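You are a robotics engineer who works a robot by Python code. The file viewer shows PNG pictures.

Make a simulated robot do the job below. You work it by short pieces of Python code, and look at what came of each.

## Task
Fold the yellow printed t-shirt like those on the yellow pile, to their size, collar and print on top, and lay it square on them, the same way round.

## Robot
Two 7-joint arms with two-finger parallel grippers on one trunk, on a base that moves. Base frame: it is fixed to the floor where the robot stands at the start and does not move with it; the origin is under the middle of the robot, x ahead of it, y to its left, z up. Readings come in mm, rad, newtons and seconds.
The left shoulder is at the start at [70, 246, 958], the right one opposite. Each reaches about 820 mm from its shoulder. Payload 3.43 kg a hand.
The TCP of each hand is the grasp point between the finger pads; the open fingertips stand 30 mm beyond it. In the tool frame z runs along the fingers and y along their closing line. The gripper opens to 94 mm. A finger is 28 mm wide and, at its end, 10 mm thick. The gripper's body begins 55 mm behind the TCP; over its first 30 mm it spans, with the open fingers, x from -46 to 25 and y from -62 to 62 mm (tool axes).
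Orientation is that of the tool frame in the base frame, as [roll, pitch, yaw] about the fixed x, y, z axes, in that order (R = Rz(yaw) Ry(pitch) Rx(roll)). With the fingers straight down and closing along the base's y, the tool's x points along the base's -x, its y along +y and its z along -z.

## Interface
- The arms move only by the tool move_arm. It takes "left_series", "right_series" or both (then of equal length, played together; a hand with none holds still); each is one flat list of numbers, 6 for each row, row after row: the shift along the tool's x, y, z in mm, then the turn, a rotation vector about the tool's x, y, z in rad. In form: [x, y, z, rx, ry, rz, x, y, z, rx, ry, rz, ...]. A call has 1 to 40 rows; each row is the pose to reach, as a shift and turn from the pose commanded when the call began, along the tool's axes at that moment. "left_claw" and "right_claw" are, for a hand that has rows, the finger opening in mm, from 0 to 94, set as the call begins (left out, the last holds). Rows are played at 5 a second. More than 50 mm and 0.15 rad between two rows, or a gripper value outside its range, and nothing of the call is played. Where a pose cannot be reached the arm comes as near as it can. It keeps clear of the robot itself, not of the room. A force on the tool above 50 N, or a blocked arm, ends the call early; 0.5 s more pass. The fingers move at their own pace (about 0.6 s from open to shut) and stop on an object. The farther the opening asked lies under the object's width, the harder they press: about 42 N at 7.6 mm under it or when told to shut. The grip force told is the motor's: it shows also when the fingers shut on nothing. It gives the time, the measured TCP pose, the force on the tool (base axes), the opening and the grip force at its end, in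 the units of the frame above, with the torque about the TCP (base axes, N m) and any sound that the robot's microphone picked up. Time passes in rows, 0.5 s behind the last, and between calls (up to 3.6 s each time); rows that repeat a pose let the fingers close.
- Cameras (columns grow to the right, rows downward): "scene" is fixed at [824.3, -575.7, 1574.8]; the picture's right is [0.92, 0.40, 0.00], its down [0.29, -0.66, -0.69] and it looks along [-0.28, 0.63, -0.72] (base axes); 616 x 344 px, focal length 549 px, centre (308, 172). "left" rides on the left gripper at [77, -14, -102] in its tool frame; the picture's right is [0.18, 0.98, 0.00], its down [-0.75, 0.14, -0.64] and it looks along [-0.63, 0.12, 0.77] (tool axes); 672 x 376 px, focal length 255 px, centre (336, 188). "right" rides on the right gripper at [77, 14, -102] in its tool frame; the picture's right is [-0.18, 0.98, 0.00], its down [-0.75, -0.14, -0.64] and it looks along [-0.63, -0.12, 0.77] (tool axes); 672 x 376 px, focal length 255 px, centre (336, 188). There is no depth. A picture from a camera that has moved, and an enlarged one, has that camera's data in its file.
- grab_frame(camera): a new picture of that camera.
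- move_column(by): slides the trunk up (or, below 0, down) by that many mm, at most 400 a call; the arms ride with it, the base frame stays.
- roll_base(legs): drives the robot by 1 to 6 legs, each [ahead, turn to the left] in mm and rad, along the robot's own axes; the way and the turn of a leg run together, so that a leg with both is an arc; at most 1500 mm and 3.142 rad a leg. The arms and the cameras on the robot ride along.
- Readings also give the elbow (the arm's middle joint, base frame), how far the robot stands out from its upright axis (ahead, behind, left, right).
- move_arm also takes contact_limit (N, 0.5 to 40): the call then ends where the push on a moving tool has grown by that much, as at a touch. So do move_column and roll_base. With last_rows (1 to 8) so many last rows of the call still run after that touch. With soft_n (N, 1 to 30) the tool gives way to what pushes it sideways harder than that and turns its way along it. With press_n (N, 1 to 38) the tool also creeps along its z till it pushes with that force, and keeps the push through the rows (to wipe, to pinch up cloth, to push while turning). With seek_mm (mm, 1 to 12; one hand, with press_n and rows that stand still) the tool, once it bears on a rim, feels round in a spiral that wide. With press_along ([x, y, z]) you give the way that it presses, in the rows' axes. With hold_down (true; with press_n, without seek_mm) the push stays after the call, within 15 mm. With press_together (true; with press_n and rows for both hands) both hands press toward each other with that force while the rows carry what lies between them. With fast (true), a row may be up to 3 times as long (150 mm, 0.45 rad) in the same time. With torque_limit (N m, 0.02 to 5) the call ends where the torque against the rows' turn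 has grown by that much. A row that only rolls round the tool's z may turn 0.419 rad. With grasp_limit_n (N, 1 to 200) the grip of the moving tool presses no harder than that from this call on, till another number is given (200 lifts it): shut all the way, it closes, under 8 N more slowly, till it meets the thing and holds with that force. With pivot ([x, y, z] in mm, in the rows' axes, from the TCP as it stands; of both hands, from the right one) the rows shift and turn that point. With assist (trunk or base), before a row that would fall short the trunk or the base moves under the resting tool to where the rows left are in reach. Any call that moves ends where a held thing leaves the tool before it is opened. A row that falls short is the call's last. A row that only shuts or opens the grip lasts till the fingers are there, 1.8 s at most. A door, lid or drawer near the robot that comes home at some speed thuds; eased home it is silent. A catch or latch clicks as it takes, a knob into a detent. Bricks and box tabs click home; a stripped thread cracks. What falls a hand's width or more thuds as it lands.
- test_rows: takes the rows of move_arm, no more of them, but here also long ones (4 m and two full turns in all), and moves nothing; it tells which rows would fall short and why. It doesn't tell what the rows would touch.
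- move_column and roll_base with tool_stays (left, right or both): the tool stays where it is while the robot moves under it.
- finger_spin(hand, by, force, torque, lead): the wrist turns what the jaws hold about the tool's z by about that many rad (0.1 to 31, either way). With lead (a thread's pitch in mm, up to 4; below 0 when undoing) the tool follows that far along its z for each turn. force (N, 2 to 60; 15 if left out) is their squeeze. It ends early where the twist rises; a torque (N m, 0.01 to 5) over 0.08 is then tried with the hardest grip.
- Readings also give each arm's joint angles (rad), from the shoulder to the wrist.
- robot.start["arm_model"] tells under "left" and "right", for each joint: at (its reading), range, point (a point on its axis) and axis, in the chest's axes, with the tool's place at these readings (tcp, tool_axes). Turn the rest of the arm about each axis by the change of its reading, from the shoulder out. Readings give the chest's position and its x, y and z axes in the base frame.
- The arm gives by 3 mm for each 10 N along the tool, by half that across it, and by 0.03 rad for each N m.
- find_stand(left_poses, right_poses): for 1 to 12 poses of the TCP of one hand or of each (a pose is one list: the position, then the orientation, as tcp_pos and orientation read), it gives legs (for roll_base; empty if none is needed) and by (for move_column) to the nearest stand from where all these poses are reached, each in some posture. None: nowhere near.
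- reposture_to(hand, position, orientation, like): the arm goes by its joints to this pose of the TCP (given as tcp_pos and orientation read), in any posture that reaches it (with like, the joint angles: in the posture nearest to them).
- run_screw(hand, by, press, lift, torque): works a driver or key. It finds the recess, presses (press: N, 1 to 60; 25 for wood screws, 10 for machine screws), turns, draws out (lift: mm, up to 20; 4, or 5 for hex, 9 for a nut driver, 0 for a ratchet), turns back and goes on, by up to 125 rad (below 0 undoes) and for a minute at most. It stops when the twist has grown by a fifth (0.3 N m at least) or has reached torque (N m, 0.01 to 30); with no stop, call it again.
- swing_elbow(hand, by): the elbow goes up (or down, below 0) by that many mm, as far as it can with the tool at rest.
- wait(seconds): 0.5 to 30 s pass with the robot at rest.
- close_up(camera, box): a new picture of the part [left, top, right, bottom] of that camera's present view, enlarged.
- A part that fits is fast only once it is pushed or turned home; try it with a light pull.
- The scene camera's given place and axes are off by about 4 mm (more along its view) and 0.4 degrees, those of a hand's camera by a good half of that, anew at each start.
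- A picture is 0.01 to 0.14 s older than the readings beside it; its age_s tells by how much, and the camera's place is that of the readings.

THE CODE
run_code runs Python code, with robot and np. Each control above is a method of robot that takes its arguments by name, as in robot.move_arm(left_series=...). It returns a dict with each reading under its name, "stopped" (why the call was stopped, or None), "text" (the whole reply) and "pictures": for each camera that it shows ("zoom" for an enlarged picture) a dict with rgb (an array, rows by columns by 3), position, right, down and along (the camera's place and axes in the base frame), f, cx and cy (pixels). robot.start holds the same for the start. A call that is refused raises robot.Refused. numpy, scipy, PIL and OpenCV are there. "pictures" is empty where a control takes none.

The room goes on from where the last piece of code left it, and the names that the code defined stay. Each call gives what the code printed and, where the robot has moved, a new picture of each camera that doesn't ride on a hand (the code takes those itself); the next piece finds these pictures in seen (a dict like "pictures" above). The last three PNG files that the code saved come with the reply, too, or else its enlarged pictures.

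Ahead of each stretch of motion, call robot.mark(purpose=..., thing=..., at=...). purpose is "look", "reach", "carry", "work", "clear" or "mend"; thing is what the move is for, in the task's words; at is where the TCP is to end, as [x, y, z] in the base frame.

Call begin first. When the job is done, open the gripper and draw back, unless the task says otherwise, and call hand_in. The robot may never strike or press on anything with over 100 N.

Request:
begin()

```text
The code runs in /workdir/runs/start0.
time_s: 0.0
left_tcp_pos: [535.9, 125.8, 1097.0]
left_orientation: [-3.142, 0.0, 3.142]
left_contact_force: [0.0, 0.0, 0.0]
left_ft_torque: [0.0, 0.0, 0.0]
left_grip_width: 93.9
left_grip_force: 0.1
left_joint angles: [2.674, -0.052, 0.339, 0.946, 0.642, -2.157, 1.059]
left_elbow: [225.0, 222.0, 1203.0]
right_tcp_pos: [304.2, -190.3, 1091.3]
right_orientation: [3.142, 0.0, 3.14]
right_contact_force: [0.0, 0.0, 0.0]
right_ft_torque: [0.0, 0.0, 0.0]
right_grip_width: 93.9
right_grip_force: 0.0
right_joint angles: [2.822, 0.89, 1.22, 1.941, 1.574, 2.454, -3.011]
right_elbow: [144.0, -454.0, 1149.0]
trunk travel left (down, up): [-538.0, 302.0]
robot x, y, heading: [-4.0, -2.4, -0.001]
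stands out: [600.0, 270.0, 310.0, 530.0]
chest position: [0.1, -0.1, 957.9]
chest axes: [[1.0, 0.0, -0.0001], [0.0, 1.0, 0.0001], [0.0001, -0.0001, 1.0]]
at 0 s; pictures: scene
```

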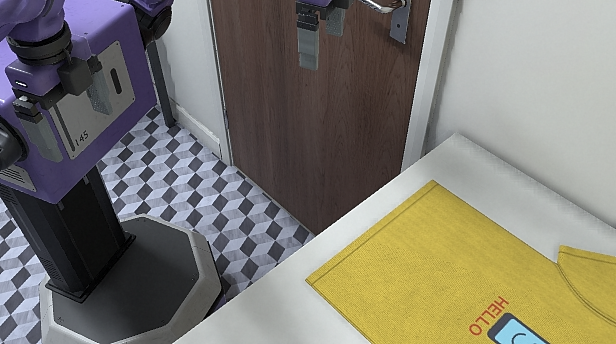

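```python
from PIL import Image
import json
print({k:v for k,v in robot.start.items() if k not in('pictures','text')})
P={}
for c in ['scene','left','right']:
    r=robot.grab_frame(camera=c)
    p=r['pictures'][c]; P[c]=p
    print(c,{k:v for k,v in p.items() if k!='rgb'})
    Image.fromarray(p['rgb']).resize((p['rgb'].shape[1]*2,p['rgb'].shape[0]*2),Image.LANCZOS).save(c+'.png')
```

```text
{'stopped': None, 'time_s': 0.0, 'left_tcp_pos': [535.9, 125.8, 1097.0], 'left_orientation': [-3.142, 0.0, 3.142], 'left_contact_force': [0.0, 0.0, 0.0], 'left_ft_torque': [0.0, 0.0, 0.0], 'left_grip_width': 93.9, 'left_grip_force': 0.1, 'left_joint angles': [2.674, -0.052, 0.339, 0.946, 0.642, -2.157, 1.059], 'left_elbow': [225.0, 222.0, 1203.0], 'right_tcp_pos': [304.2, -190.3, 1091.3], 'right_orientation': [3.142, 0.0, 3.14], 'right_contact_force': [0.0, 0.0, 0.0], 'right_ft_torque': [0.0, 0.0, 0.0], 'right_grip_width': 93.9, 'right_grip_force': 0.0, 'right_joint angles': [2.822, 0.89, 1.22, 1.941, 1.574, 2.454, -3.011], 'right_elbow': [144.0, -454.0, 1149.0], 'trunk travel left (down, up)': [-538.0, 302.0], 'robot x, y, heading': [-4.0, -2.4, -0.001], 'stands out': [600.0, 270.0, 310.0, 530.0], 'chest position': [0.1, -0.1, 957.9], 'chest axes': [[1.0, 0.0, -0.0001], [0.0, 1.0, 0.0001], [0.0001, -0.0001, 1.0]], 'arm_model': {'left': {'at': [2.67367, -0.05149, 0.33929, 0.94544, 0.64211, -2.15758, 1.05907], 'range': [[-1.15192, 2.96706], [-0.40143, 2.56563], [-2.56563, 2.56563], [0.03491, 2.51327], [-2.86234, 2.86234], [-2.86234, 2.86234], [-3.00197, 3.00197]], 'point': [[69.9, 177.2, 0.1], [69.9, 246.4, 0.1], [109.0, 241.9, 77.5], [225.0, 221.6, 245.1], [322.0, 194.1, 291.8], [535.7, 126.0, 329.2], [535.7, 126.0, 274.2]], 'axis': [[0.0, -1.0, 0.0001], [-0.8925, 0.0, 0.451], [-0.4504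, 0.0514, -0.8913], [0.3189, 0.9417, -0.1068], [-0.9398, 0.2996, -0.1647], [-0.755, -0.424, 0.5002], [0.0002, -0.0004, 1.0]], 'slides': [False, False, False, False, False, False, False], 'tcp': [535.7, 126.0, 139.2], 'tool_axes': [[-1.0, 0.0003, 0.0002], [0.0003, 1.0, 0.0004], [-0.0002, 0.0004, -1.0]]}, 'right': {'at': [2.8229, 0.88942, 1.22033, 1.94081, 1.57446, 2.45306, -3.00999], 'range': [[-1.15192, 2.96706], [-0.40143, 2.56563], [-2.56563, 2.56563], [0.03491, 2.51327], [-2.86234, 2.86234], [-2.86234, 2.86234], [-3.00197, 3.00197]], 'point': [[69.9, -177.0, 0.1], [69.9, -246.2, 0.1], [87.0, -313.7, 52.1], [143.5, -453.5, 190.7], [202.6, -379.6, 248.7], [303.9, -190.2, 323.6], [303.9, -190.2, 268.6]], 'axis': [[0.0, -1.0, 0.0001], [0.9497, 0.0, -0.3133], [0.1973, -0.7767, 0.5982], [-0.8084, 0.2163, 0.5474], [0.4456, 0.8325, 0.3293], [-0.1127, 0.8588, -0.4997], [0.0, 0.0005, -1.0]], 'slides': [False, False, False, False, False, False, False], 'tcp': [303.9, -190.1, 133.6], 'tool_axes': [[-1.0, 0.0012, 0.0], [0.0012, 1.0, 0.0005], [0.0, 0.0005, -1.0]]}}}
scene {'position': array([ 824.3, -575.7, 1574.8]), 'right': array([0.9157, 0.4018, 0.    ]), 'down': array([ 0.2905, -0.662 , -0.6909]), 'along': array([-0.2776,  0.6327, -0.723 ]), 'f': 549.1, 'cx': 308.0, 'cy': 172.0, 'age_s': 0.067}
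left {'position': array([ 459.3,  112. , 1198.3]), 'right': array([-0.1847,  0.9828,  0.0018]), 'down': array([0.7529, 0.1404, 0.643 ]), 'along': array([ 0.6316,  0.1201, -0.7659]), 'f': 255.3, 'cx': 336.0, 'cy': 188.0, 'age_s': 0.045}
right {'position': array([ 227.8, -175.2, 1193.8]), 'right': array([0.1843, 0.9829, 0.0024]), 'down': array([ 0.753 , -0.1428,  0.6424]), 'along': array([ 0.6317, -0.1165, -0.7664]), 'f': 255.3, 'cx': 336.0, 'cy': 188.0, 'age_s': 0.043}
at 0 s; pictures: scene.png, left.png, right.png
```

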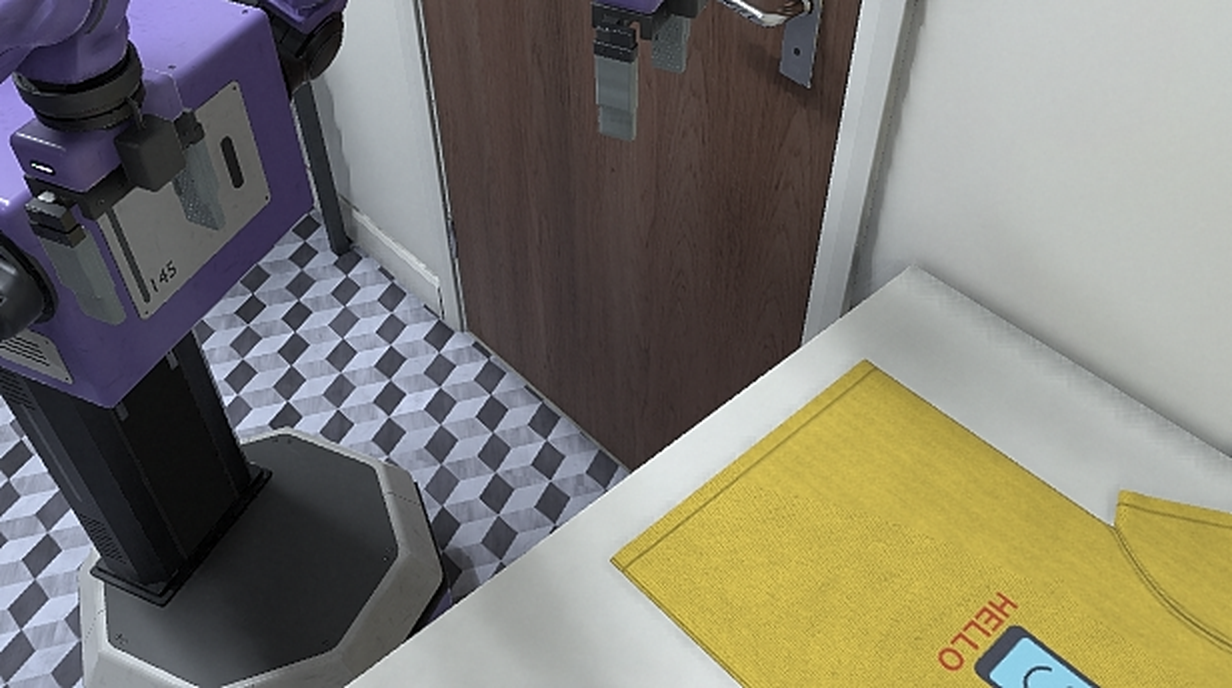

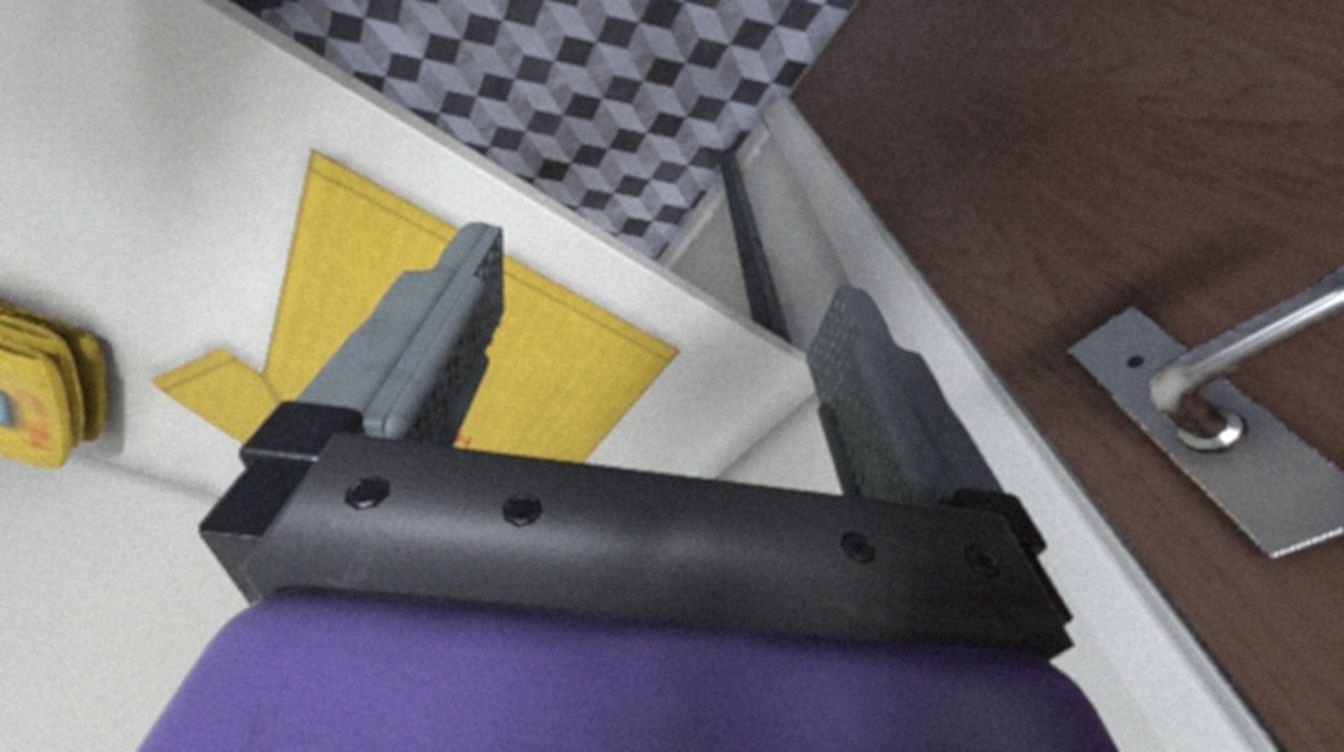

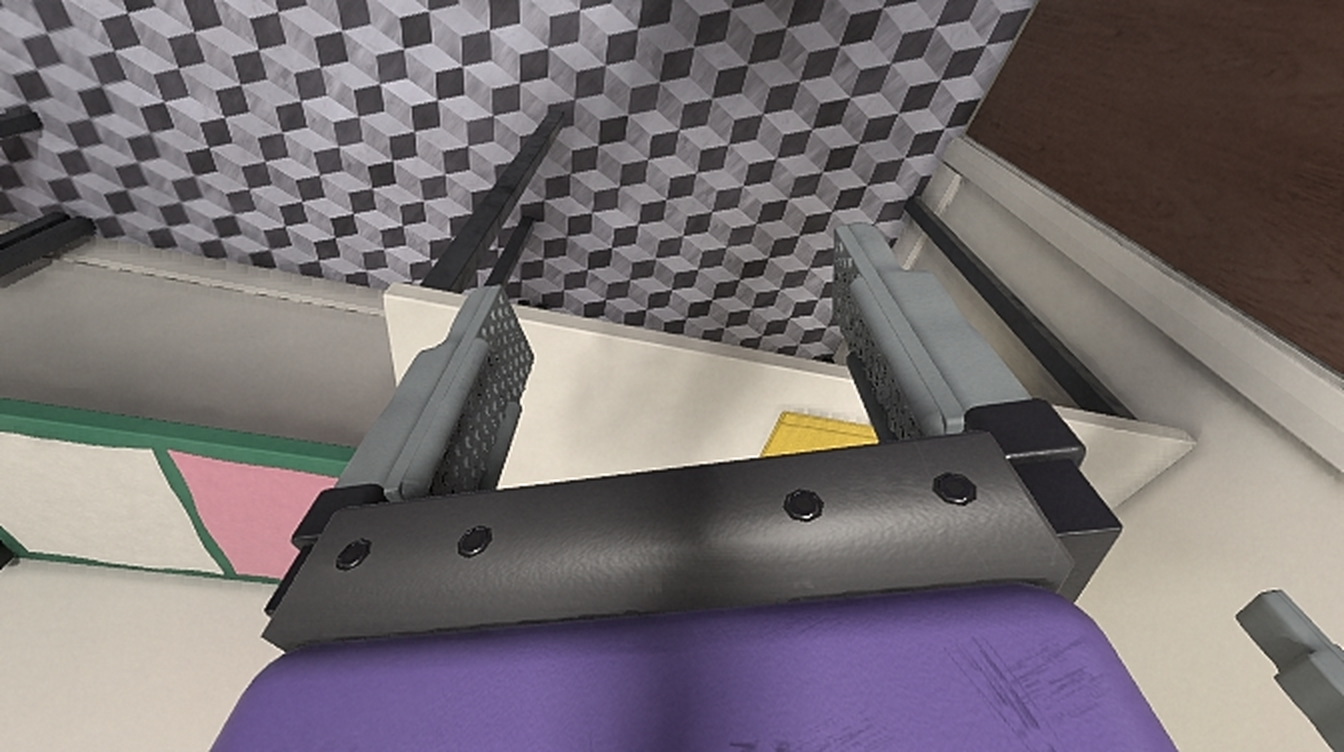

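```python
import cv2
from scipy.spatial.transform import Rotation as Rot
np.set_printoptions(precision=1,suppress=True)
def ray(p,u,v):
    d=np.array(p['along'])+np.array(p['right'])*(u-p['cx'])/p['f']+np.array(p['down'])*(v-p['cy'])/p['f']
    return np.array(p['position'],float),d/np.linalg.norm(d)
def onz(p,u,v,z):
    o,d=ray(p,u,v); return o+d*(z-o[2])/d[2]
def tri(*obs):
    A=np.zeros((3,3));b=np.zeros(3)
    for p,u,v in obs:
        o,d=ray(p,u,v);M=np.eye(3)-np.outer(d,d);A+=M;b+=M@o
    X=np.linalg.solve(A,b)
    return X,[round(float(np.linalg.norm(np.cross(X-ray(*o)[0],ray(*o)[1]))),1) for o in obs]
def proj(p,X):
    d=np.asarray(X,float)-p['position']; z=d@p['along']
    return np.stack([p['cx']+p['f']*(d@p['right'])/z,p['cy']+p['f']*(d@p['down'])/z],-1)
print(tri((P['scene'],305.5,280),(P['left'],156.5,75),(P['right'],391,206)))
print(tri((P['scene'],433,180),(P['left'],339,175.5)))
print(tri((P['scene'],456,132),(P['right'],598,220)))
def ortho(p,z,xr,yr,s=1.0,grid=100,name=None):
    # picture: up=+x, left=+y
    xs=np.arange(xr[1],xr[0],-1/s); ys=np.arange(yr[1],yr[0],-1/s)
    Y,X=np.meshgrid(ys,xs); W=np.stack([X,Y,np.full_like(X,z)],-1)
    uv=proj(p,W).astype(np.float32)
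    bad=((W-p['position'])@p['along'])<=1
    uv[bad]=-10
    im=cv2.remap(p['rgb'],uv[...,0]-0.5,uv[...,1]-0.5,cv2.INTER_CUBIC)
    im=np.ascontiguousarray(im)
    if grid:
        ov=im.copy()
        for x in range(int(np.ceil(xr[0]/grid)*grid),int(xr[1])+1,grid):
            r=int((xr[1]-x)*s); cv2.line(ov,(0,r),(im.shape[1],r),(0,0,255),1); cv2.putText(im,str(x),(2,r-2),0,0.45,(255,0,0),1);cv2.putText(ov,str(x),(2,r-2),0,0.45,(255,0,0),1)
        for y in range(int(np.ceil(yr[0]/grid)*grid),int(yr[1])+1,grid):
            c=int((yr[1]-y)*s); cv2.line(ov,(c,0),(c,im.shape[0]),(0,0,255),1); cv2.putText(im,str(y),(c+2,12),0,0.45,(255,0,0),1);cv2.putText(ov,str(y),(c+2,12),0,0.45,(255,0,0),1)
        im=cv2.addWeighted(im,0.65,ov,0.35,0)
    if name: Image.fromarray(im).save(name)
    return im
```

```text
(array([ 621.6, -127.1,  802.1]), [1.8, 1.0, 1.8])
(array([755. , 175.1, 802.6]), [1.7, 1.7])
(array([764.2, 338.1, 794.2]), [1.3, 1.3])
at 0 s; pictures: none, as the robot has not moved
```

```python
ortho(P['left'],800,(300,1700),(-1100,600),0.6,name='o1.png')
ortho(P['scene'],800,(300,1700),(-1100,600),0.6,name='o2.png')
ortho(P['right'],800,(0,1700),(-1300,600),0.5,name='o3.png');
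```

```text
at 0 s; pictures: o1.png, o2.png, o3.png
```

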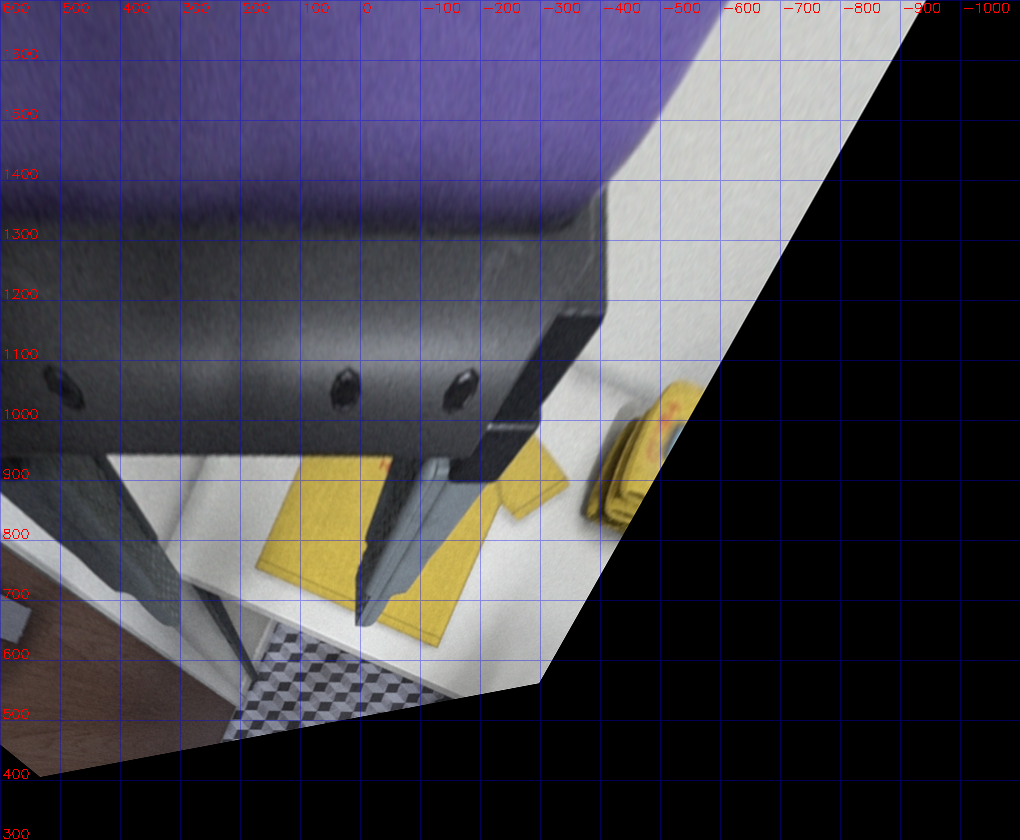

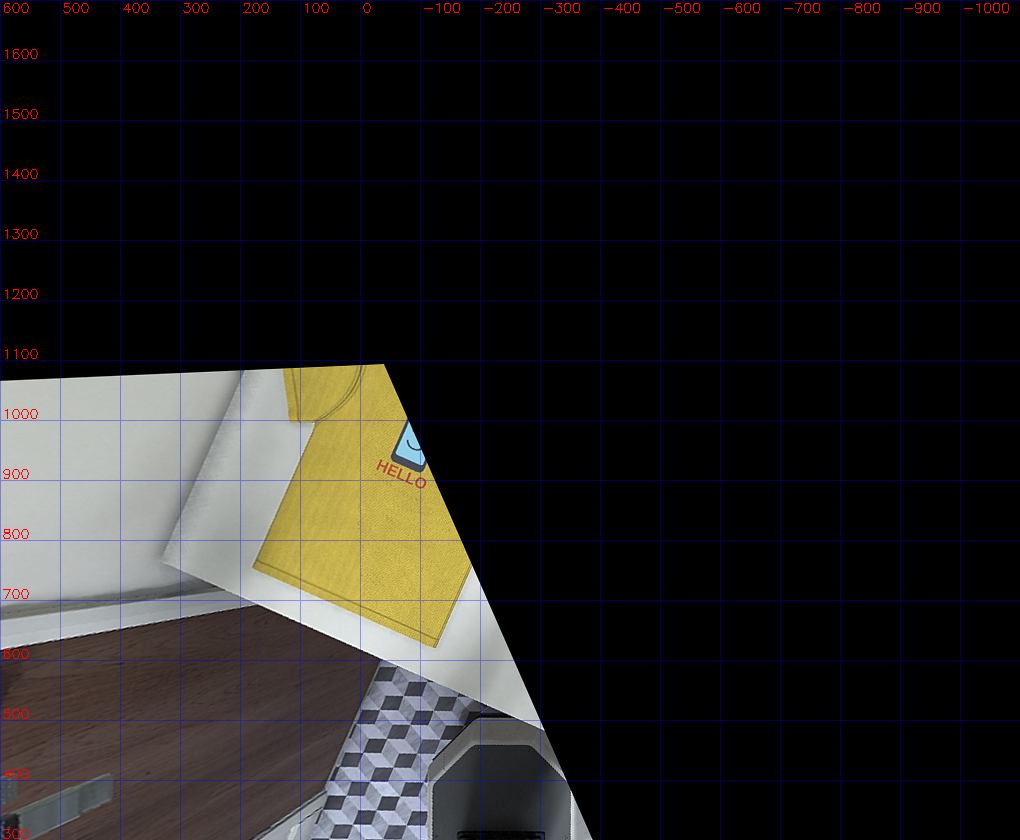

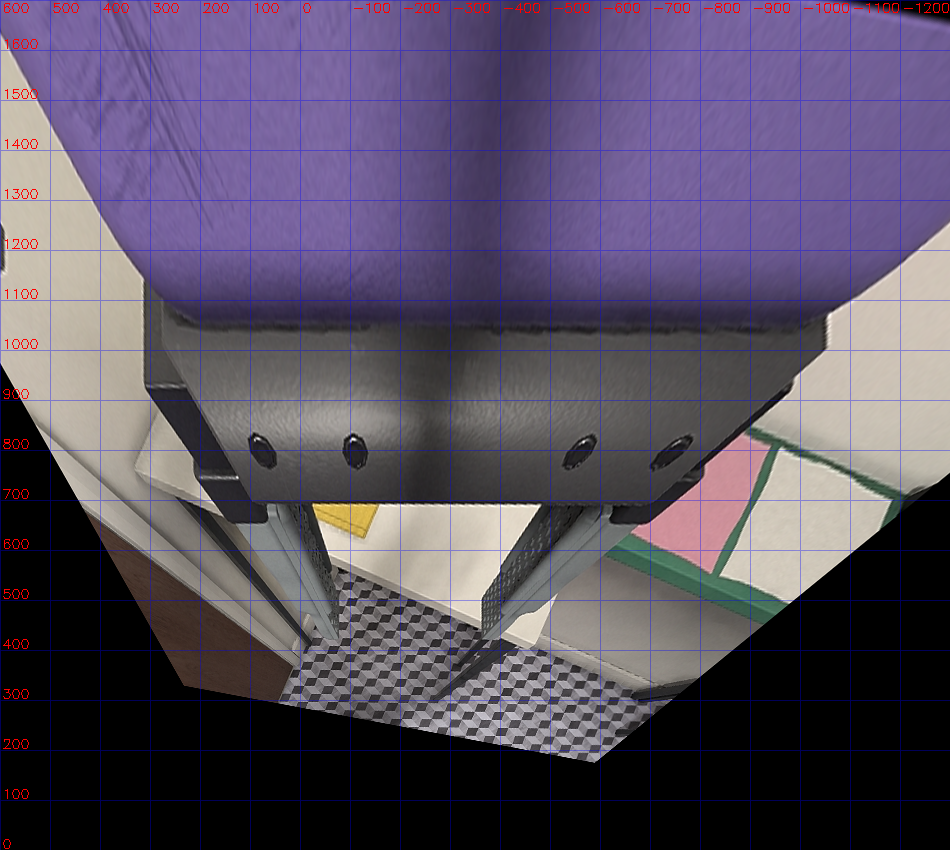

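```python
TH=np.radians(-23.7)
Uv=np.array([np.cos(TH),np.sin(TH),0]);Vv=np.array([-np.sin(TH),np.cos(TH),0])
RT=np.stack([Uv,Vv,[0,0,1]],1)  # table->base
def T(X): return np.asarray(X,float)@RT
def B(X): return np.asarray(X,float)@RT.T
X,e=tri((P['scene'],398.5,25.5),(P['left'],567.5,180.5));print('keyhole',X,T(X),e)
X,e=tri((P['scene'],385,9),(P['left'],580,195));print('handle bend',X,T(X),e)
for n,(u,v) in dict(doorbottomL=(233,166),doorbottomR=(316,235)).items(): print(n,T(onz(P['scene'],u,v,0)),onz(P['scene'],u,v,0))
for n,(u,v) in dict(doorbottom=(395,48),doorb2=(430,0),leg=(365,77)).items(): print(n,T(onz(P['left'],u,v,0)),onz(P['left'],u,v,0))
for n,(u,v) in dict(legR=(279,57),legRB=(265,107),legL=(457,101),wall=(60,122),wall2=(190,150),otherleg=(45,112),o2=(18,60)).items(): print(n,T(onz(P['right'],u,v,0)))
for n,(u,v) in dict(cornerR=(192,147),cornerL=(598,220)).items(): print(n,T(onz(P['right'],u,v,800)))
for n,(u,v) in dict(back1=(45,230),back2=(105,249),sl1=(76,191),sl2=(109,174),pit=(132,187)).items(): print(n,T(onz(P['left'],u,v,800)))
# chest: symmetric points
def ony(p,u,v,y):
    o,d=ray(p,u,v); return o+d*(y-o[1])/d[1]
from scipy.optimize import least_squares
def sym(a,b):
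    f=lambda q: np.r_[proj(P['scene'],[q[0],-q[1],q[2]])-a,proj(P['scene'],[q[0],q[1],q[2]])-b]
    r=least_squares(f,[100,100,800]);return r.x,r.fun
print('chest bottom',sym((56,203),(155,104)))
print('column foot',sym((82,302),(136,238)))
print('base front',sym((190,325),(222,285)))
z=robot.close_up(camera='scene',box=[0,0,308,344])
z=robot.close_up(camera='left',box=[0,120,140,260])
```

```text
keyhole [592.7 416.  963.4] [375.5 619.1 963.4] [1.2, 1.2]
handle bend [ 573.2  367.  1021.4] [ 377.4  566.4 1021.4] [1.8, 1.8]
doorbottomL [-349.4  624.3    0. ] [-69.  712.1   0. ]
doorbottomR [127.2 633.2   0. ] [371.  528.6   0. ]
doorbottom [431.9 628.2   0. ] [648.  401.6   0. ]
doorb2 [236.5 626.1   0. ] [468.2 478.2   0. ]
leg [594.2 596.9   0. ] [784.  307.7   0. ]
legR [ 597.5 -241.4    0. ]
legRB [ 833.8 -288.     0. ]
legL [598.6 598.7   0. ]
wall [ 1143.1 -1282.1     0. ]
wall2 [1168.8 -670.9    0. ]
otherleg [ 1100.5 -1329.6     0. ]
o2 [  861.6 -1329.2     0. ]
cornerR [ 565.2 -263.2  800. ]
cornerL [559.4 604.4 800. ]
back1 [1143.8  -17.4  800. ]
back2 [1148.8  105.4  800. ]
sl1 [958.2  39.9 800. ]
sl2 [870.2  91.7 800. ]
pit [881.7 133.2 800. ]
chest bottom (array([131.5, 157.9, 799.5]), array([ 0.2,  0.2, -0.2, -0.2]))
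column foot (array([-37.5, 118.2, 267.2]), array([ 0.5,  0.4, -0.6, -0.5]))
base front (array([279.8,  69.3, 290.7]), array([ 2.2,  1.4, -2.4, -1.5]))
at 0 s; pictures: 005_zoom.png, 006_zoom.png
```

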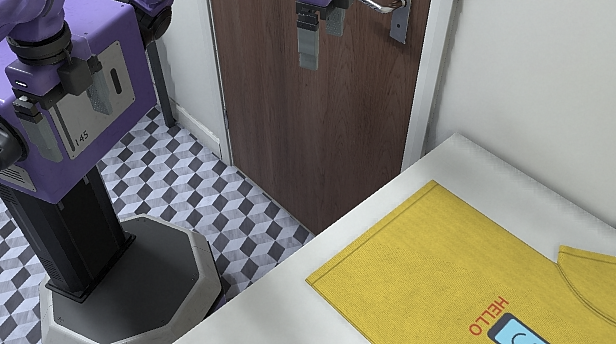

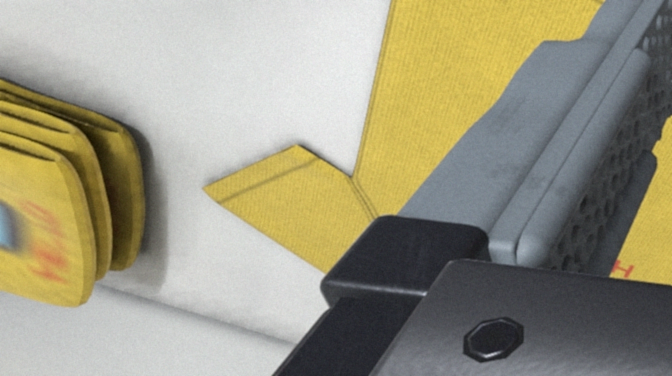

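```python
import time
AM=robot.start['arm_model']
def fk(h,q):
    m=AM[h]; R=np.eye(3); t=np.zeros(3); pts=[]
    for i in range(7):
        a=np.array(m['axis'][i]); a=a/np.linalg.norm(a); p=np.array(m['point'][i])
        pts.append(R@p+t)
        Ri=Rot.from_rotvec(a*(q[i]-m['at'][i])).as_matrix()
        t=R@(p-Ri@p)+t; R=R@Ri
    return R@np.array(m['tcp'])+t, R@np.array(m['tool_axes']).T, np.array(pts)
print(fk('left',AM['left']['at']))
r=robot.test_rows(right_series=[-200,0,-50,0,0,0, -400,0,0,0,0,0])
print(r)
print(robot.find_stand(right_poses=[list(B([1030,199,830]))+[np.pi,0,np.pi+TH]],left_poses=[list(B([640,199,830]))+[np.pi,0,np.pi+TH]]))
import os;print(os.cpu_count())
```

```text
(array([535.7, 126. , 139.2]), array([[-1.,  0., -0.],
       [ 0.,  1.,  0.],
       [ 0.,  0., -1.]]), array([[ 69.9, 177.2,   0.1],
       [ 69.9, 246.4,   0.1],
       [109. , 241.9,  77.5],
       [225. , 221.6, 245.1],
       [322. , 194.1, 291.8],
       [535.7, 126. , 329.2],
       [535.7, 126. , 274.2]]))
{'stopped': None, 'text': 'right hand would fall short: row 1, 2 (row 1: joint 7 at its end (1 is at the shoulder); short by 202.0 mm and 0.017 rad; no clear posture reaches the last pose from here; it does with the base 100.0 mm ahead and 0.0 to the left and the trunk moved by 150.0; with assist the robot looks for a place from which the rows are in reach)', 'right hand would fall short': 'row 1, 2 (row 1: joint 7 at its end (1 is at the shoulder); short by 202.0 mm and 0.017 rad; no clear posture reaches the last pose from here; it does with the base 100.0 mm ahead and 0.0 to the left and the trunk moved by 150.0; with assist the robot looks for a place from which the rows are in reach)', 'pictures': {}}
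{'stopped': None, 'text': 'legs: [[0.0, -0.197], [382.4, 0.0], [0.0, 0.721]]\nby: 100.0', 'legs': [[0.0, -0.197], [382.4, 0.0], [0.0, 0.721]], 'by': 100.0, 'pictures': {}}
2
at 0 s; pictures: scene
```

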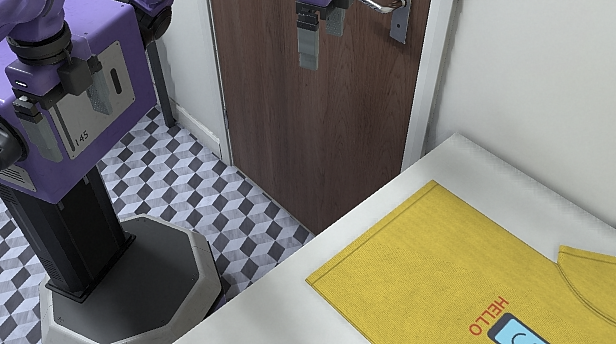

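```python
def fkJ(h,q):
    m=AM[h]; R=np.eye(3); t=np.zeros(3); pts=[];ax=[]
    for i in range(7):
        a=np.array(m['axis'][i]); a=a/np.linalg.norm(a); p=np.array(m['point'][i])
        pts.append(R@p+t); ax.append(R@a)
        th=q[i]-m['at'][i];K=np.array([[0,-a[2],a[1]],[a[2],0,-a[0]],[-a[1],a[0],0]])
        Ri=np.eye(3)+np.sin(th)*K+(1-np.cos(th))*K@K
        t=R@(p-Ri@p)+t; R=R@Ri
    X=R@np.array(m['tcp'])+t; Rt=R@np.array(m['tool_axes']).T
    pts=np.array(pts);ax=np.array(ax)
    J=np.r_[np.cross(ax,X-pts).T/300,ax.T]
    return X,Rt,pts,J
def ik(h,X,R,q0,it=40,mid=0.02):
    q=np.array(q0,float); rg=np.array(AM[h]['range'])
    for k in range(it):
        x,r,pts,J=fkJ(h,q)
        e=np.r_[(X-x)/300,Rot.from_matrix(R@r.T).as_rotvec()]
        Jp=J.T@np.linalg.inv(J@J.T+1e-3*np.eye(6))
        s=(q-rg.mean(1))/(np.diff(rg)[:,0]/2)
        dq=Jp@e+((np.eye(7)-np.linalg.pinv(J)@J)@(-mid*5*s**7) if k<it-8 else 0)
        dq*=min(1,0.3/(np.abs(dq).max()+1e-9))
        q=np.clip(q+dq,rg[:,0]+.02,rg[:,1]-.02)
    x,r,pts,J=fkJ(h,q)
    return q,np.linalg.norm(X-x)+100*Rot.from_matrix(R@r.T).magnitude(),pts
def Rz(a): return Rot.from_euler('z',a,degrees=True).as_matrix()
R0=np.diag([-1.,1,-1])
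def ori(yaw=0,fwd=0,side=0):
    # table frame; fwd: fingertips lean to the hand's ahead; side: fingertips lean to the hand's left
    return Rz(yaw)@Rot.from_euler('x',side,degrees=True).as_matrix()@Rot.from_euler('y',-fwd,degrees=True).as_matrix()@R0
def track(h,stand,poses,q=None,show=True):
    U0,V0,hd,dz=stand; C=np.array([U0,V0,958+dz]); Rc=Rz(hd)
    q=np.array(AM[h]['at']) if q is None else q
    for X,R in poses:
        x0,r0,_,_=fkJ(h,q); x1=Rc.T@(np.array(X,float)-C); r1=Rc.T@R
        rv=Rot.from_matrix(r1@r0.T).as_rotvec()
        for s in np.linspace(0,1,7)[1:]:
            q,e,pts=ik(h,x0+(x1-x0)*s,Rot.from_rotvec(rv*s).as_matrix()@r0,q,it=16)
        if show: print(h,np.array(X),'err %.1f'%e,np.round(q,2).tolist(),'elbow',Rc@pts[3]+C,'wrist(chest)',pts[5])
    return q
for stand in [(390,90,40,100),(390,90,40,180)]:
    print(stand)
    track('right',stand,[((850,50,1150),ori(0,10)),((1030,199,830),ori(0,10)),((1030,300,1010),ori(0,10)),((1030,150,830),ori(0,10,25)),((1030,350,830),ori(0,10)),((1030,190,1020),ori(0,10)),((1030,350,830),ori(0,10,-25))])
    track('left',stand,[((640,199,830),ori(0)),((640,300,1010),ori(0)),((640,150,830),ori(0,0,25)),((640,350,830),ori(0)),((640,190,1020),ori(0)),((640,350,830),ori(0,0,-25))])
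```

```text
(390, 90, 40, 100)
right [ 850   50 1150] err 2.5 [2.95, 1.27, 1.02, 2.09, 0.85, 2.83, -2.91] elbow [ 802.7 -236.3 1162.9] wrist(chest) [ 303.2 -305.1  277.6]
right [1030  199  830] err 0.0 [1.87, 0.96, 1.07, 1.64, 1.11, 1.5, -2.22] elbow [ 885.  -106.6 1099.6] wrist(chest) [ 535.  -306.7  -40.9]
right [1030  300 1010] err 0.0 [2.12, 0.56, 1.07, 1.21, 1.32, 1.84, -2.49] elbow [ 861.1   -6.6 1181.7] wrist(chest) [ 600.  -229.3  139.1]
right [1030  150  830] err 0.0 [1.9, 1.39, 1.05, 1.88, 1.29, 1.05, -2.22] elbow [ 841.5 -218.5 1068.8] wrist(chest) [ 452.7 -404.8  -58.4]
right [1030  350  830] err 0.0 [1.79, 0.41, 1.03, 1.08, 1.38, 1.46, -2.25] elbow [ 869.7   51.3 1102.3] wrist(chest) [ 632.1 -191.   -40.9]
right [1030  190 1020] err 0.0 [2.39, 0.87, 0.88, 1.55, 1.33, 1.82, -2.51] elbow [ 852.2 -112.6 1194.2] wrist(chest) [ 529.3 -313.6  149.1]
right [1030  350  830] err 0.0 [1.58, -0.11, 0.68, 0.24, 1.39, 2.02, -2.88] elbow [ 789.3  167.9 1036.8] wrist(chest) [ 682.9 -130.4  -58.4]
left [640 199 830] err 0.0 [2.48, -0.25, 1.03, 2.04, -0.54, -0.79, 1.12] elbow [ 484.3  366.4 1266. ] wrist(chest) [261.6 -77.1 -38. ]
left [ 640  300 1010] err 0.0 [2.47, 0.35, 1.24, 2.02, -0.33, -1.54, 1.16] elbow [ 378.1  497.3 1272.4] wrist(chest) [326.5   0.3 142. ]
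left [640 150 830] err 34.3 [2.07, -0.38, 1.29, 1.79, -0.73, -1.73, 1.93] elbow [ 548.   369.  1174.6] wrist(chest) [ 205.6 -168.9  -40.7]
left [640 350 830] err 0.0 [1.8, 0.5, 1.25, 2.12, -1.05, -1.54, 1.33] elbow [ 412.5  580.2 1109.9] wrist(chest) [358.7  38.6 -38. ]
left [ 640  190 1020] err 0.0 [2.24, 0.11, 1.58, 1.92, -0.39, -1.72, 1.59] elbow [ 458.7  471.2 1239.2] wrist(chest) [255.8 -84.  152. ]
left [640 350 830] err 0.0 [1.6, 0.72, 1.37, 2.06, -0.87, -1.37, 0.92] elbow [ 359.1  605.2 1059.9] wrist(chest) [410.3 100.1 -55.8]
(390, 90, 40, 180)
right [ 850   50 1150] err 0.0 [2.68, 1.47, 1.16, 2.3, 0.83, 2.67, -2.7] elbow [ 812.7 -248.9 1184.3] wrist(chest) [ 301.4 -305.1  199.1]
right [1030  199  830] err 0.0 [1.73, 0.91, 1.01, 1.57, 1.13, 1.3, -2.11] elbow [ 890.3  -88.6 1153.7] wrist(chest) [ 535.  -306.7 -120.9]
right [1030  300 1010] err 0.0 [2.0, 0.6, 1.06, 1.3, 1.31, 1.66, -2.34] elbow [ 874.2  -10.6 1231.1] wrist(chest) [ 600.  -229.3   59.1]
right [1030  150  830] err 0.0 [1.71, 1.32, 1.02, 1.79, 1.3, 0.8, -2.13] elbow [ 853.3 -200.1 1136.1] wrist(chest) [ 452.7 -404.8 -138.4]
right [1030  350  830] err 0.0 [1.63, 0.36, 1.01, 0.99, 1.39, 1.31, -2.2] elbow [ 867.3   65.6 1139.7] wrist(chest) [ 632.1 -191.  -120.9]
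right [1030  190 1020] err 0.0 [2.26, 0.92, 0.85, 1.64, 1.31, 1.63, -2.36] elbow [ 864.6 -116.  1246.7] wrist(chest) [ 529.3 -313.6   69.1]
right [1030  350  830] err 13.5 [1.42, -0.14, 0.66, 0.15, 1.46, 1.87, -2.79] elbow [ 776.8  169.2 1071.6] wrist(chest) [ 671.1 -129.2 -132.5]
left [640 199 830] err 8.4 [2.31, -0.38, 0.9, 1.98, -0.78, -0.63, 1.22] elbow [ 525.4  356.4 1299. ] wrist(chest) [ 266.3  -75.8 -113.8]
left [ 640  300 1010] err 0.0 [2.37, 0.29, 1.13, 2.11, -0.57, -1.3, 1.15] elbow [ 406.7  500.6 1334.6] wrist(chest) [326.5   0.3  62. ]
left [640 150 830] err 32.1 [1.62, -0.38, 1.17, 1.71, -1.01, -1.93, 2.08] elbow [ 569.   388.  1140.4] wrist(chest) [ 205.6 -167.9 -134.1]
left [640 350 830] err 0.0 [1.48, 0.51, 1.3, 2.06, -1.32, -1.59, 1.36] elbow [ 413.4  582.8 1105.2] wrist(chest) [ 358.7   38.6 -118. ]
left [ 640  190 1020] err 0.0 [1.96, 0.08, 1.56, 2.01, -0.69, -1.71, 1.73] elbow [ 495.9  490.9 1249.1] wrist(chest) [255.8 -84.   72. ]
left [640 350 830] err 0.0 [1.34, 0.69, 1.42, 1.98, -1.1, -1.33, 0.88] elbow [ 359.5  598.6 1078.1] wrist(chest) [ 410.3  100.1 -135.8]
at 0 s; pictures: none, as the robot has not moved
```

```python
def endpose(legs,s=(-4*.916+2.4*.402,-4*.402-2.4*.916,np.radians(23.64))):
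    x,y,h=s
    for d,t in legs:
        c=d*np.sinc(t/2/np.pi); x+=c*np.cos(h+t/2); y+=c*np.sin(h+t/2); h+=t
    return np.array([x,y,np.degrees(h)])
def mk(p): return [[60,p[0]],[p[1],0],[70,np.radians(42-23.64)-p[0]]]
sol=least_squares(lambda p:endpose(mk(p))[:2]-[385,25],[-.4,260]).x
legs=[[round(float(a),1),round(float(b),3)] for a,b in mk(sol)];print(legs,endpose(legs))
robot.mark(purpose='reach',thing='yellow printed t-shirt',at=[float(v) for v in B([738,87,1191])])
r=robot.move_column(by=100)
r=robot.roll_base(legs=legs);print(r['text'])
S=r
def pic(c,name=None,k=2):
    p=robot.grab_frame(camera=c)['pictures'][c]
    if name: Image.fromarray(p['rgb']).resize((p['rgb'].shape[1]*k,p['rgb'].shape[0]*k),Image.LANCZOS).save(name)
    return p
P1={c:pic(c,c+'.png') for c in ['left','right']}
```

```text
[[60.0, -0.437], [265.3, 0.0], [70.0, 0.757]] [385.   24.9  42. ]
time_s: 7.1
left_tcp_pos: [836.4, 161.6, 1197.0]
left_orientation: [3.14, 0.0, -2.817]
left_contact_force: [-0.3, -0.1, 0.4]
left_ft_torque: [0.01, -0.03, -0.01]
left_grip_width: 93.9
left_grip_force: 0.2
left_joint angles: [2.676, -0.051, 0.339, 0.951, 0.641, -2.154, 1.056]
left_elbow: [511.0, 154.0, 1303.0]
right_tcp_pos: [718.4, -212.2, 1191.3]
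right_orientation: [3.14, 0.0, -2.819]
right_contact_force: [0.0, 0.2, -0.3]
right_ft_torque: [-0.02, -0.02, -0.01]
right_grip_width: 93.9
right_grip_force: 0.1
right_joint angles: [2.826, 0.89, 1.218, 1.941, 1.576, 2.452, -3.011]
right_elbow: [650.0, -512.0, 1249.0]
trunk travel left (down, up): [-638.0, 202.0]
robot x, y, heading: [369.6, -124.4, 0.325]
stands out: [590.0, 270.0, 310.0, 530.0]
chest position: [369.3, -128.6, 1057.9]
chest axes: [[0.9477, 0.319, 0.0004], [-0.319, 0.9477, 0.0007], [-0.0002, -0.0008, 1.0]]
at 7 s; pictures: scene, left.png, right.png
```

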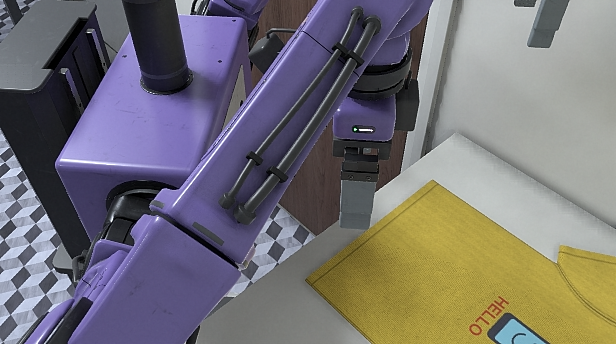

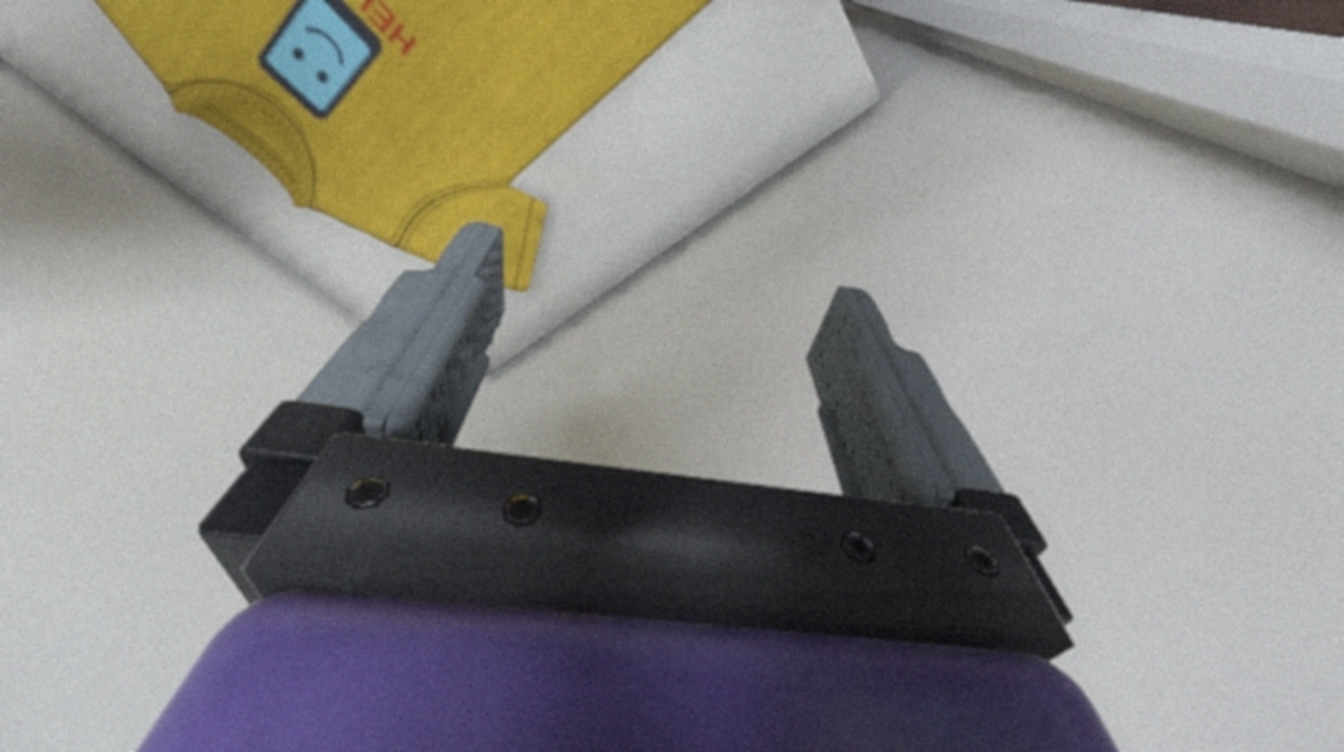

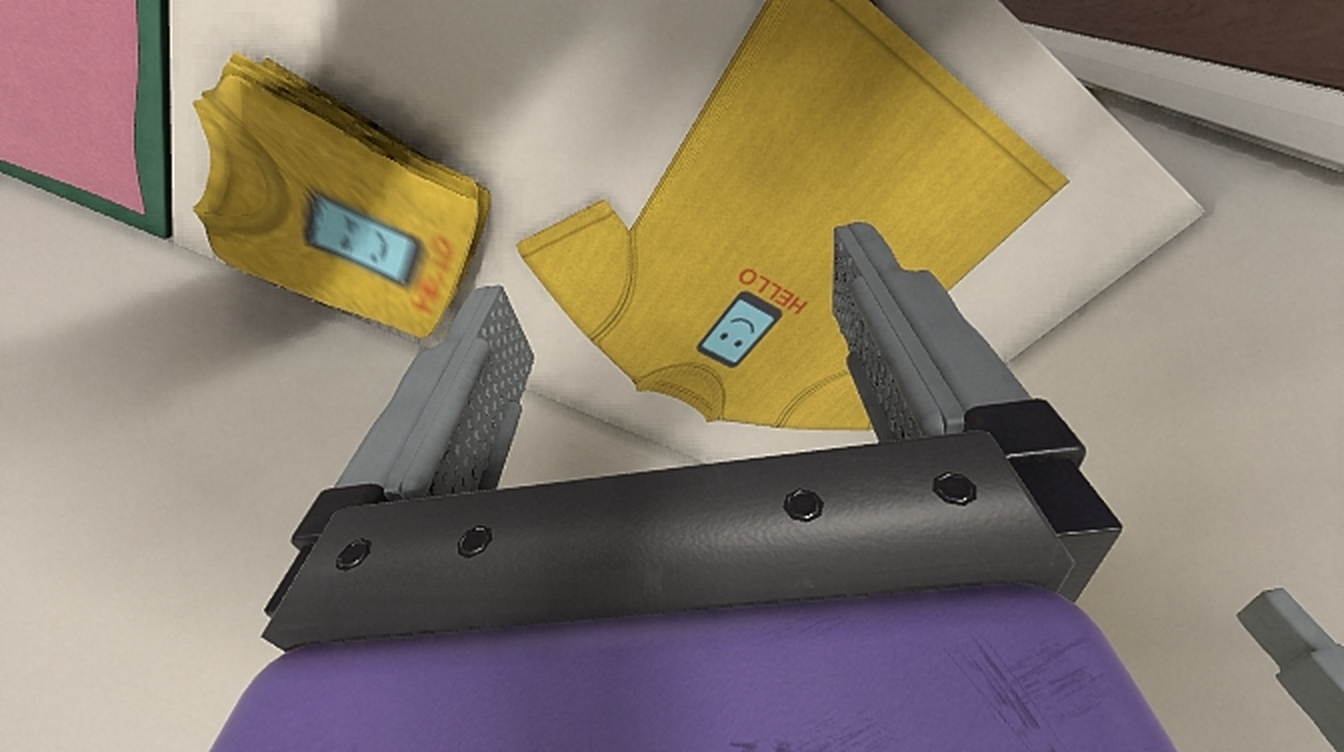

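```python
def toT(p):
    q=dict(p)
    for k in('position','right','down','along'): q[k]=T(p[k])
    return q
def zoom(c,box,name=None):
    p=robot.close_up(camera=c,box=box)['pictures']['zoom']
    if name: Image.fromarray(p['rgb']).resize((p['rgb'].shape[1]*2,p['rgb'].shape[0]*2),Image.LANCZOS).save(name)
    return toT(p)
Zp=zoom('right',[80,15,260,180],'zp.png');print({k:(v.shape if k=='rgb' else v) for k,v in Zp.items()})
Zs=zoom('right',[250,0,550,230])
ortho(Zs,802,(560,1160),(-20,620),1.6,50,'o1.png')
ortho(toT(P1['left']),802,(560,1160),(-20,620),1.6,50,'o2.png');
```

```text
{'position': array([ 676.7,   54.2, 1293.5]), 'right': array([-0.5,  0.9,  0. ]), 'down': array([0.7, 0.4, 0.6]), 'along': array([ 0.5,  0.3, -0.8]), 'f': 581.7, 'cx': 714.3, 'cy': 394.2, 'age_s': 0.02, 'rgb': (376, 672, 3)}
at 7 s; pictures: zp.png, o1.png, o2.png
```

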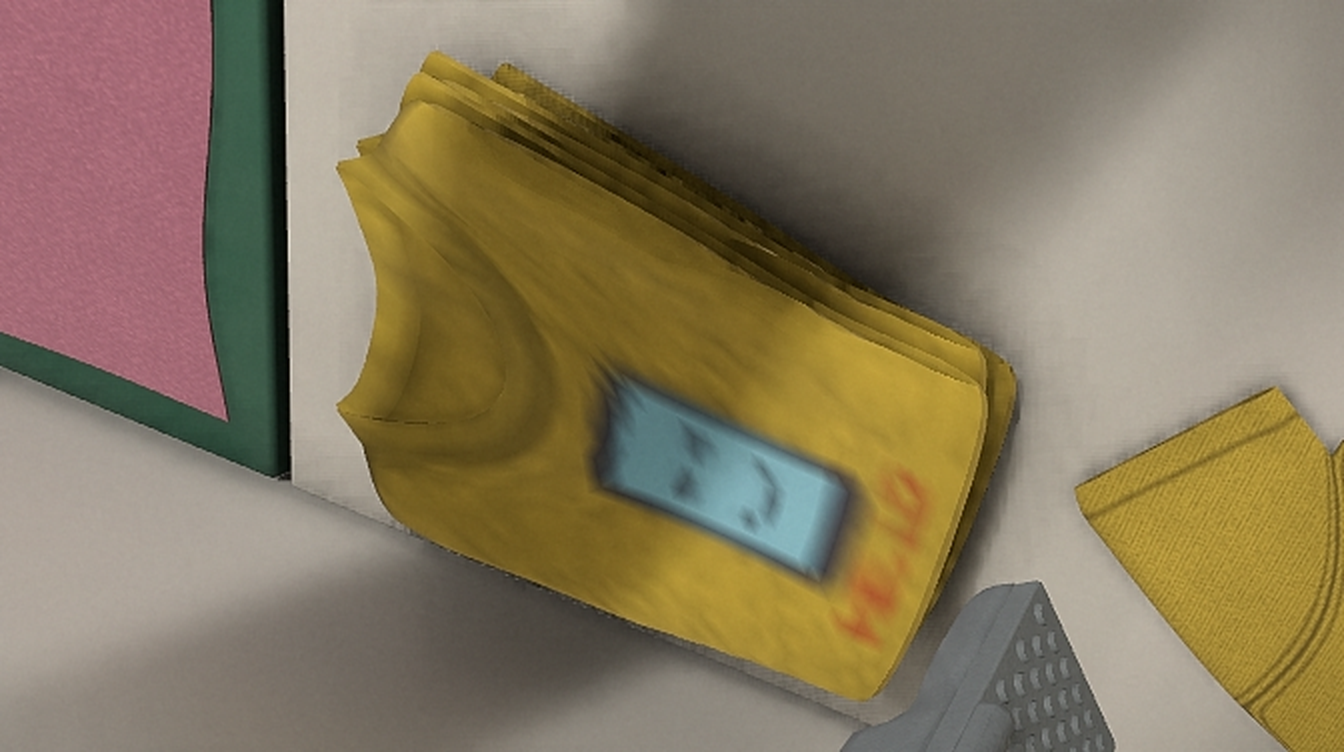

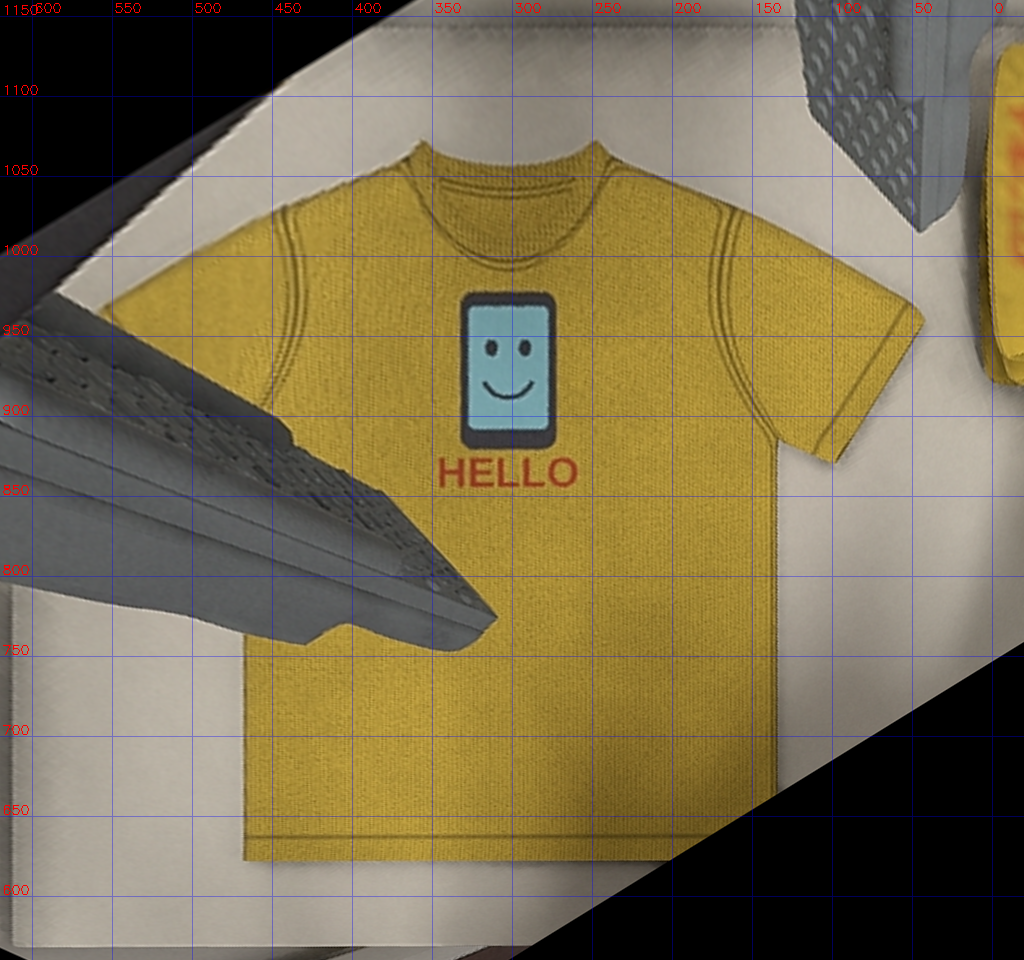

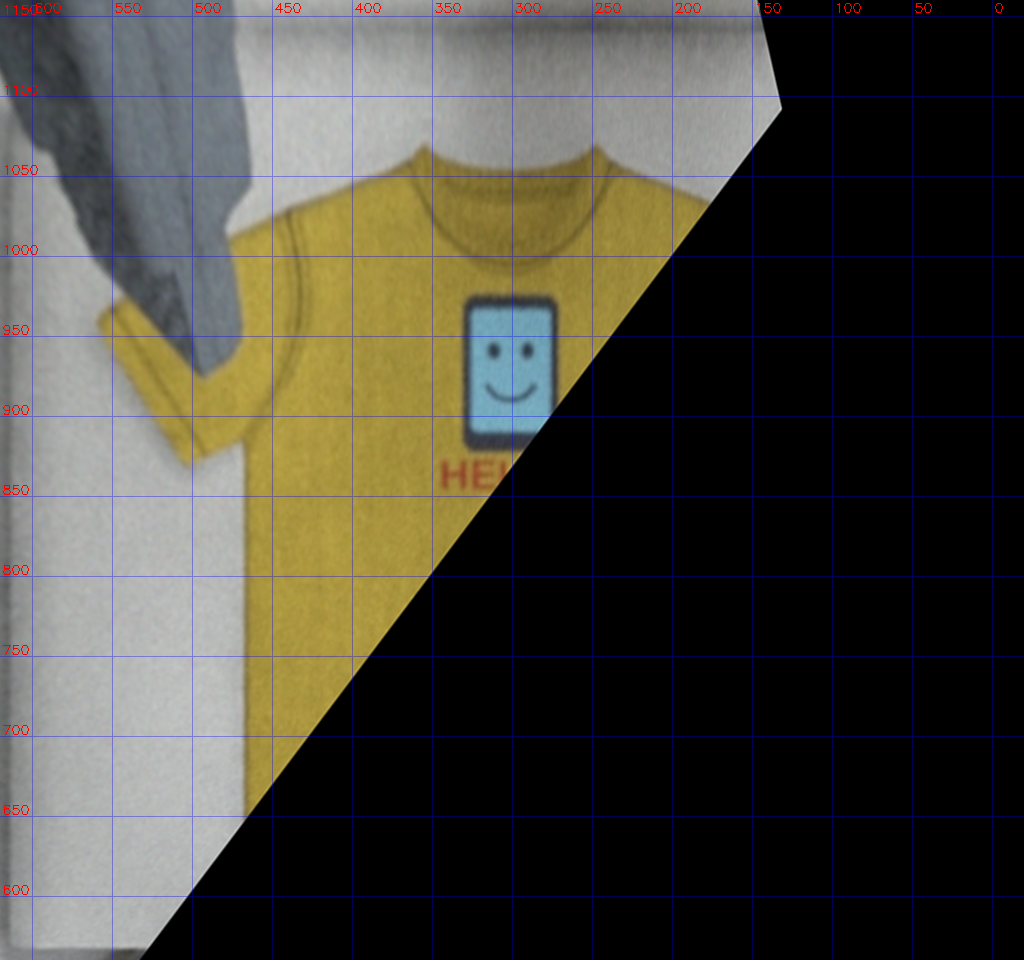

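```python
L0=toT(P['left'])
for z in (840,850,860,870,880):
    g=lambda u,v: onz(Zp,u/2,v/2,z)
    print(z,'tips',np.linalg.norm(g(337,164)-g(337,408)).round(1),'tip-phonebottom',(g(840,530)-(g(337,164)+g(337,408))/2),'corners',g(415,102),g(982,388),g(870,700),g(395,520))
# two-view match
print(tri((Zp,870/2,700/2),(L0,82/4.8*1+0,120+305/2.686*1)) )
ims=[]
for z in (850,860,870):
    a=ortho(Zp,z,(870,1160),(-290,40),1.3,50); b=ortho(L0,z,(870,1160),(-290,40),1.3,50)
    ims.append(np.vstack([a,b]))
Image.fromarray(np.hstack(ims)).save('o1.png')
```

```text
840 tips 102.1 tip-phonebottom [  0.8 184.3   0. ] corners [ 921.3 -198.1  840. ] [916.8  -3.3 840. ] [1092.9   -1.2  840. ] [1103.4 -197.7  840. ]
850 tips 99.8 tip-phonebottom [  0.8 180.2   0. ] corners [ 915.9 -192.6  850. ] [911.5  -2.  850. ] [1083.7    0.1  850. ] [1094.  -192.1  850. ]
860 tips 97.6 tip-phonebottom [  0.8 176.1   0. ] corners [ 910.5 -187.   860. ] [906.2  -0.7 860. ] [1074.5    1.3  860. ] [1084.6 -186.6  860. ]
870 tips 95.3 tip-phonebottom [  0.7 172.1   0. ] corners [ 905.1 -181.4  870. ] [901.    0.5 870. ] [1065.4    2.5  870. ] [1075.2 -181.   870. ]
880 tips 93.1 tip-phonebottom [  0.7 168.    0. ] corners [ 899.7 -175.9  880. ] [895.7   1.8 880. ] [1056.2    3.7  880. ] [1065.8 -175.5  880. ]
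(array([1054.7,   -2.7,  874. ]), [7.9, 7.9])
at 7 s; pictures: o1.png
```

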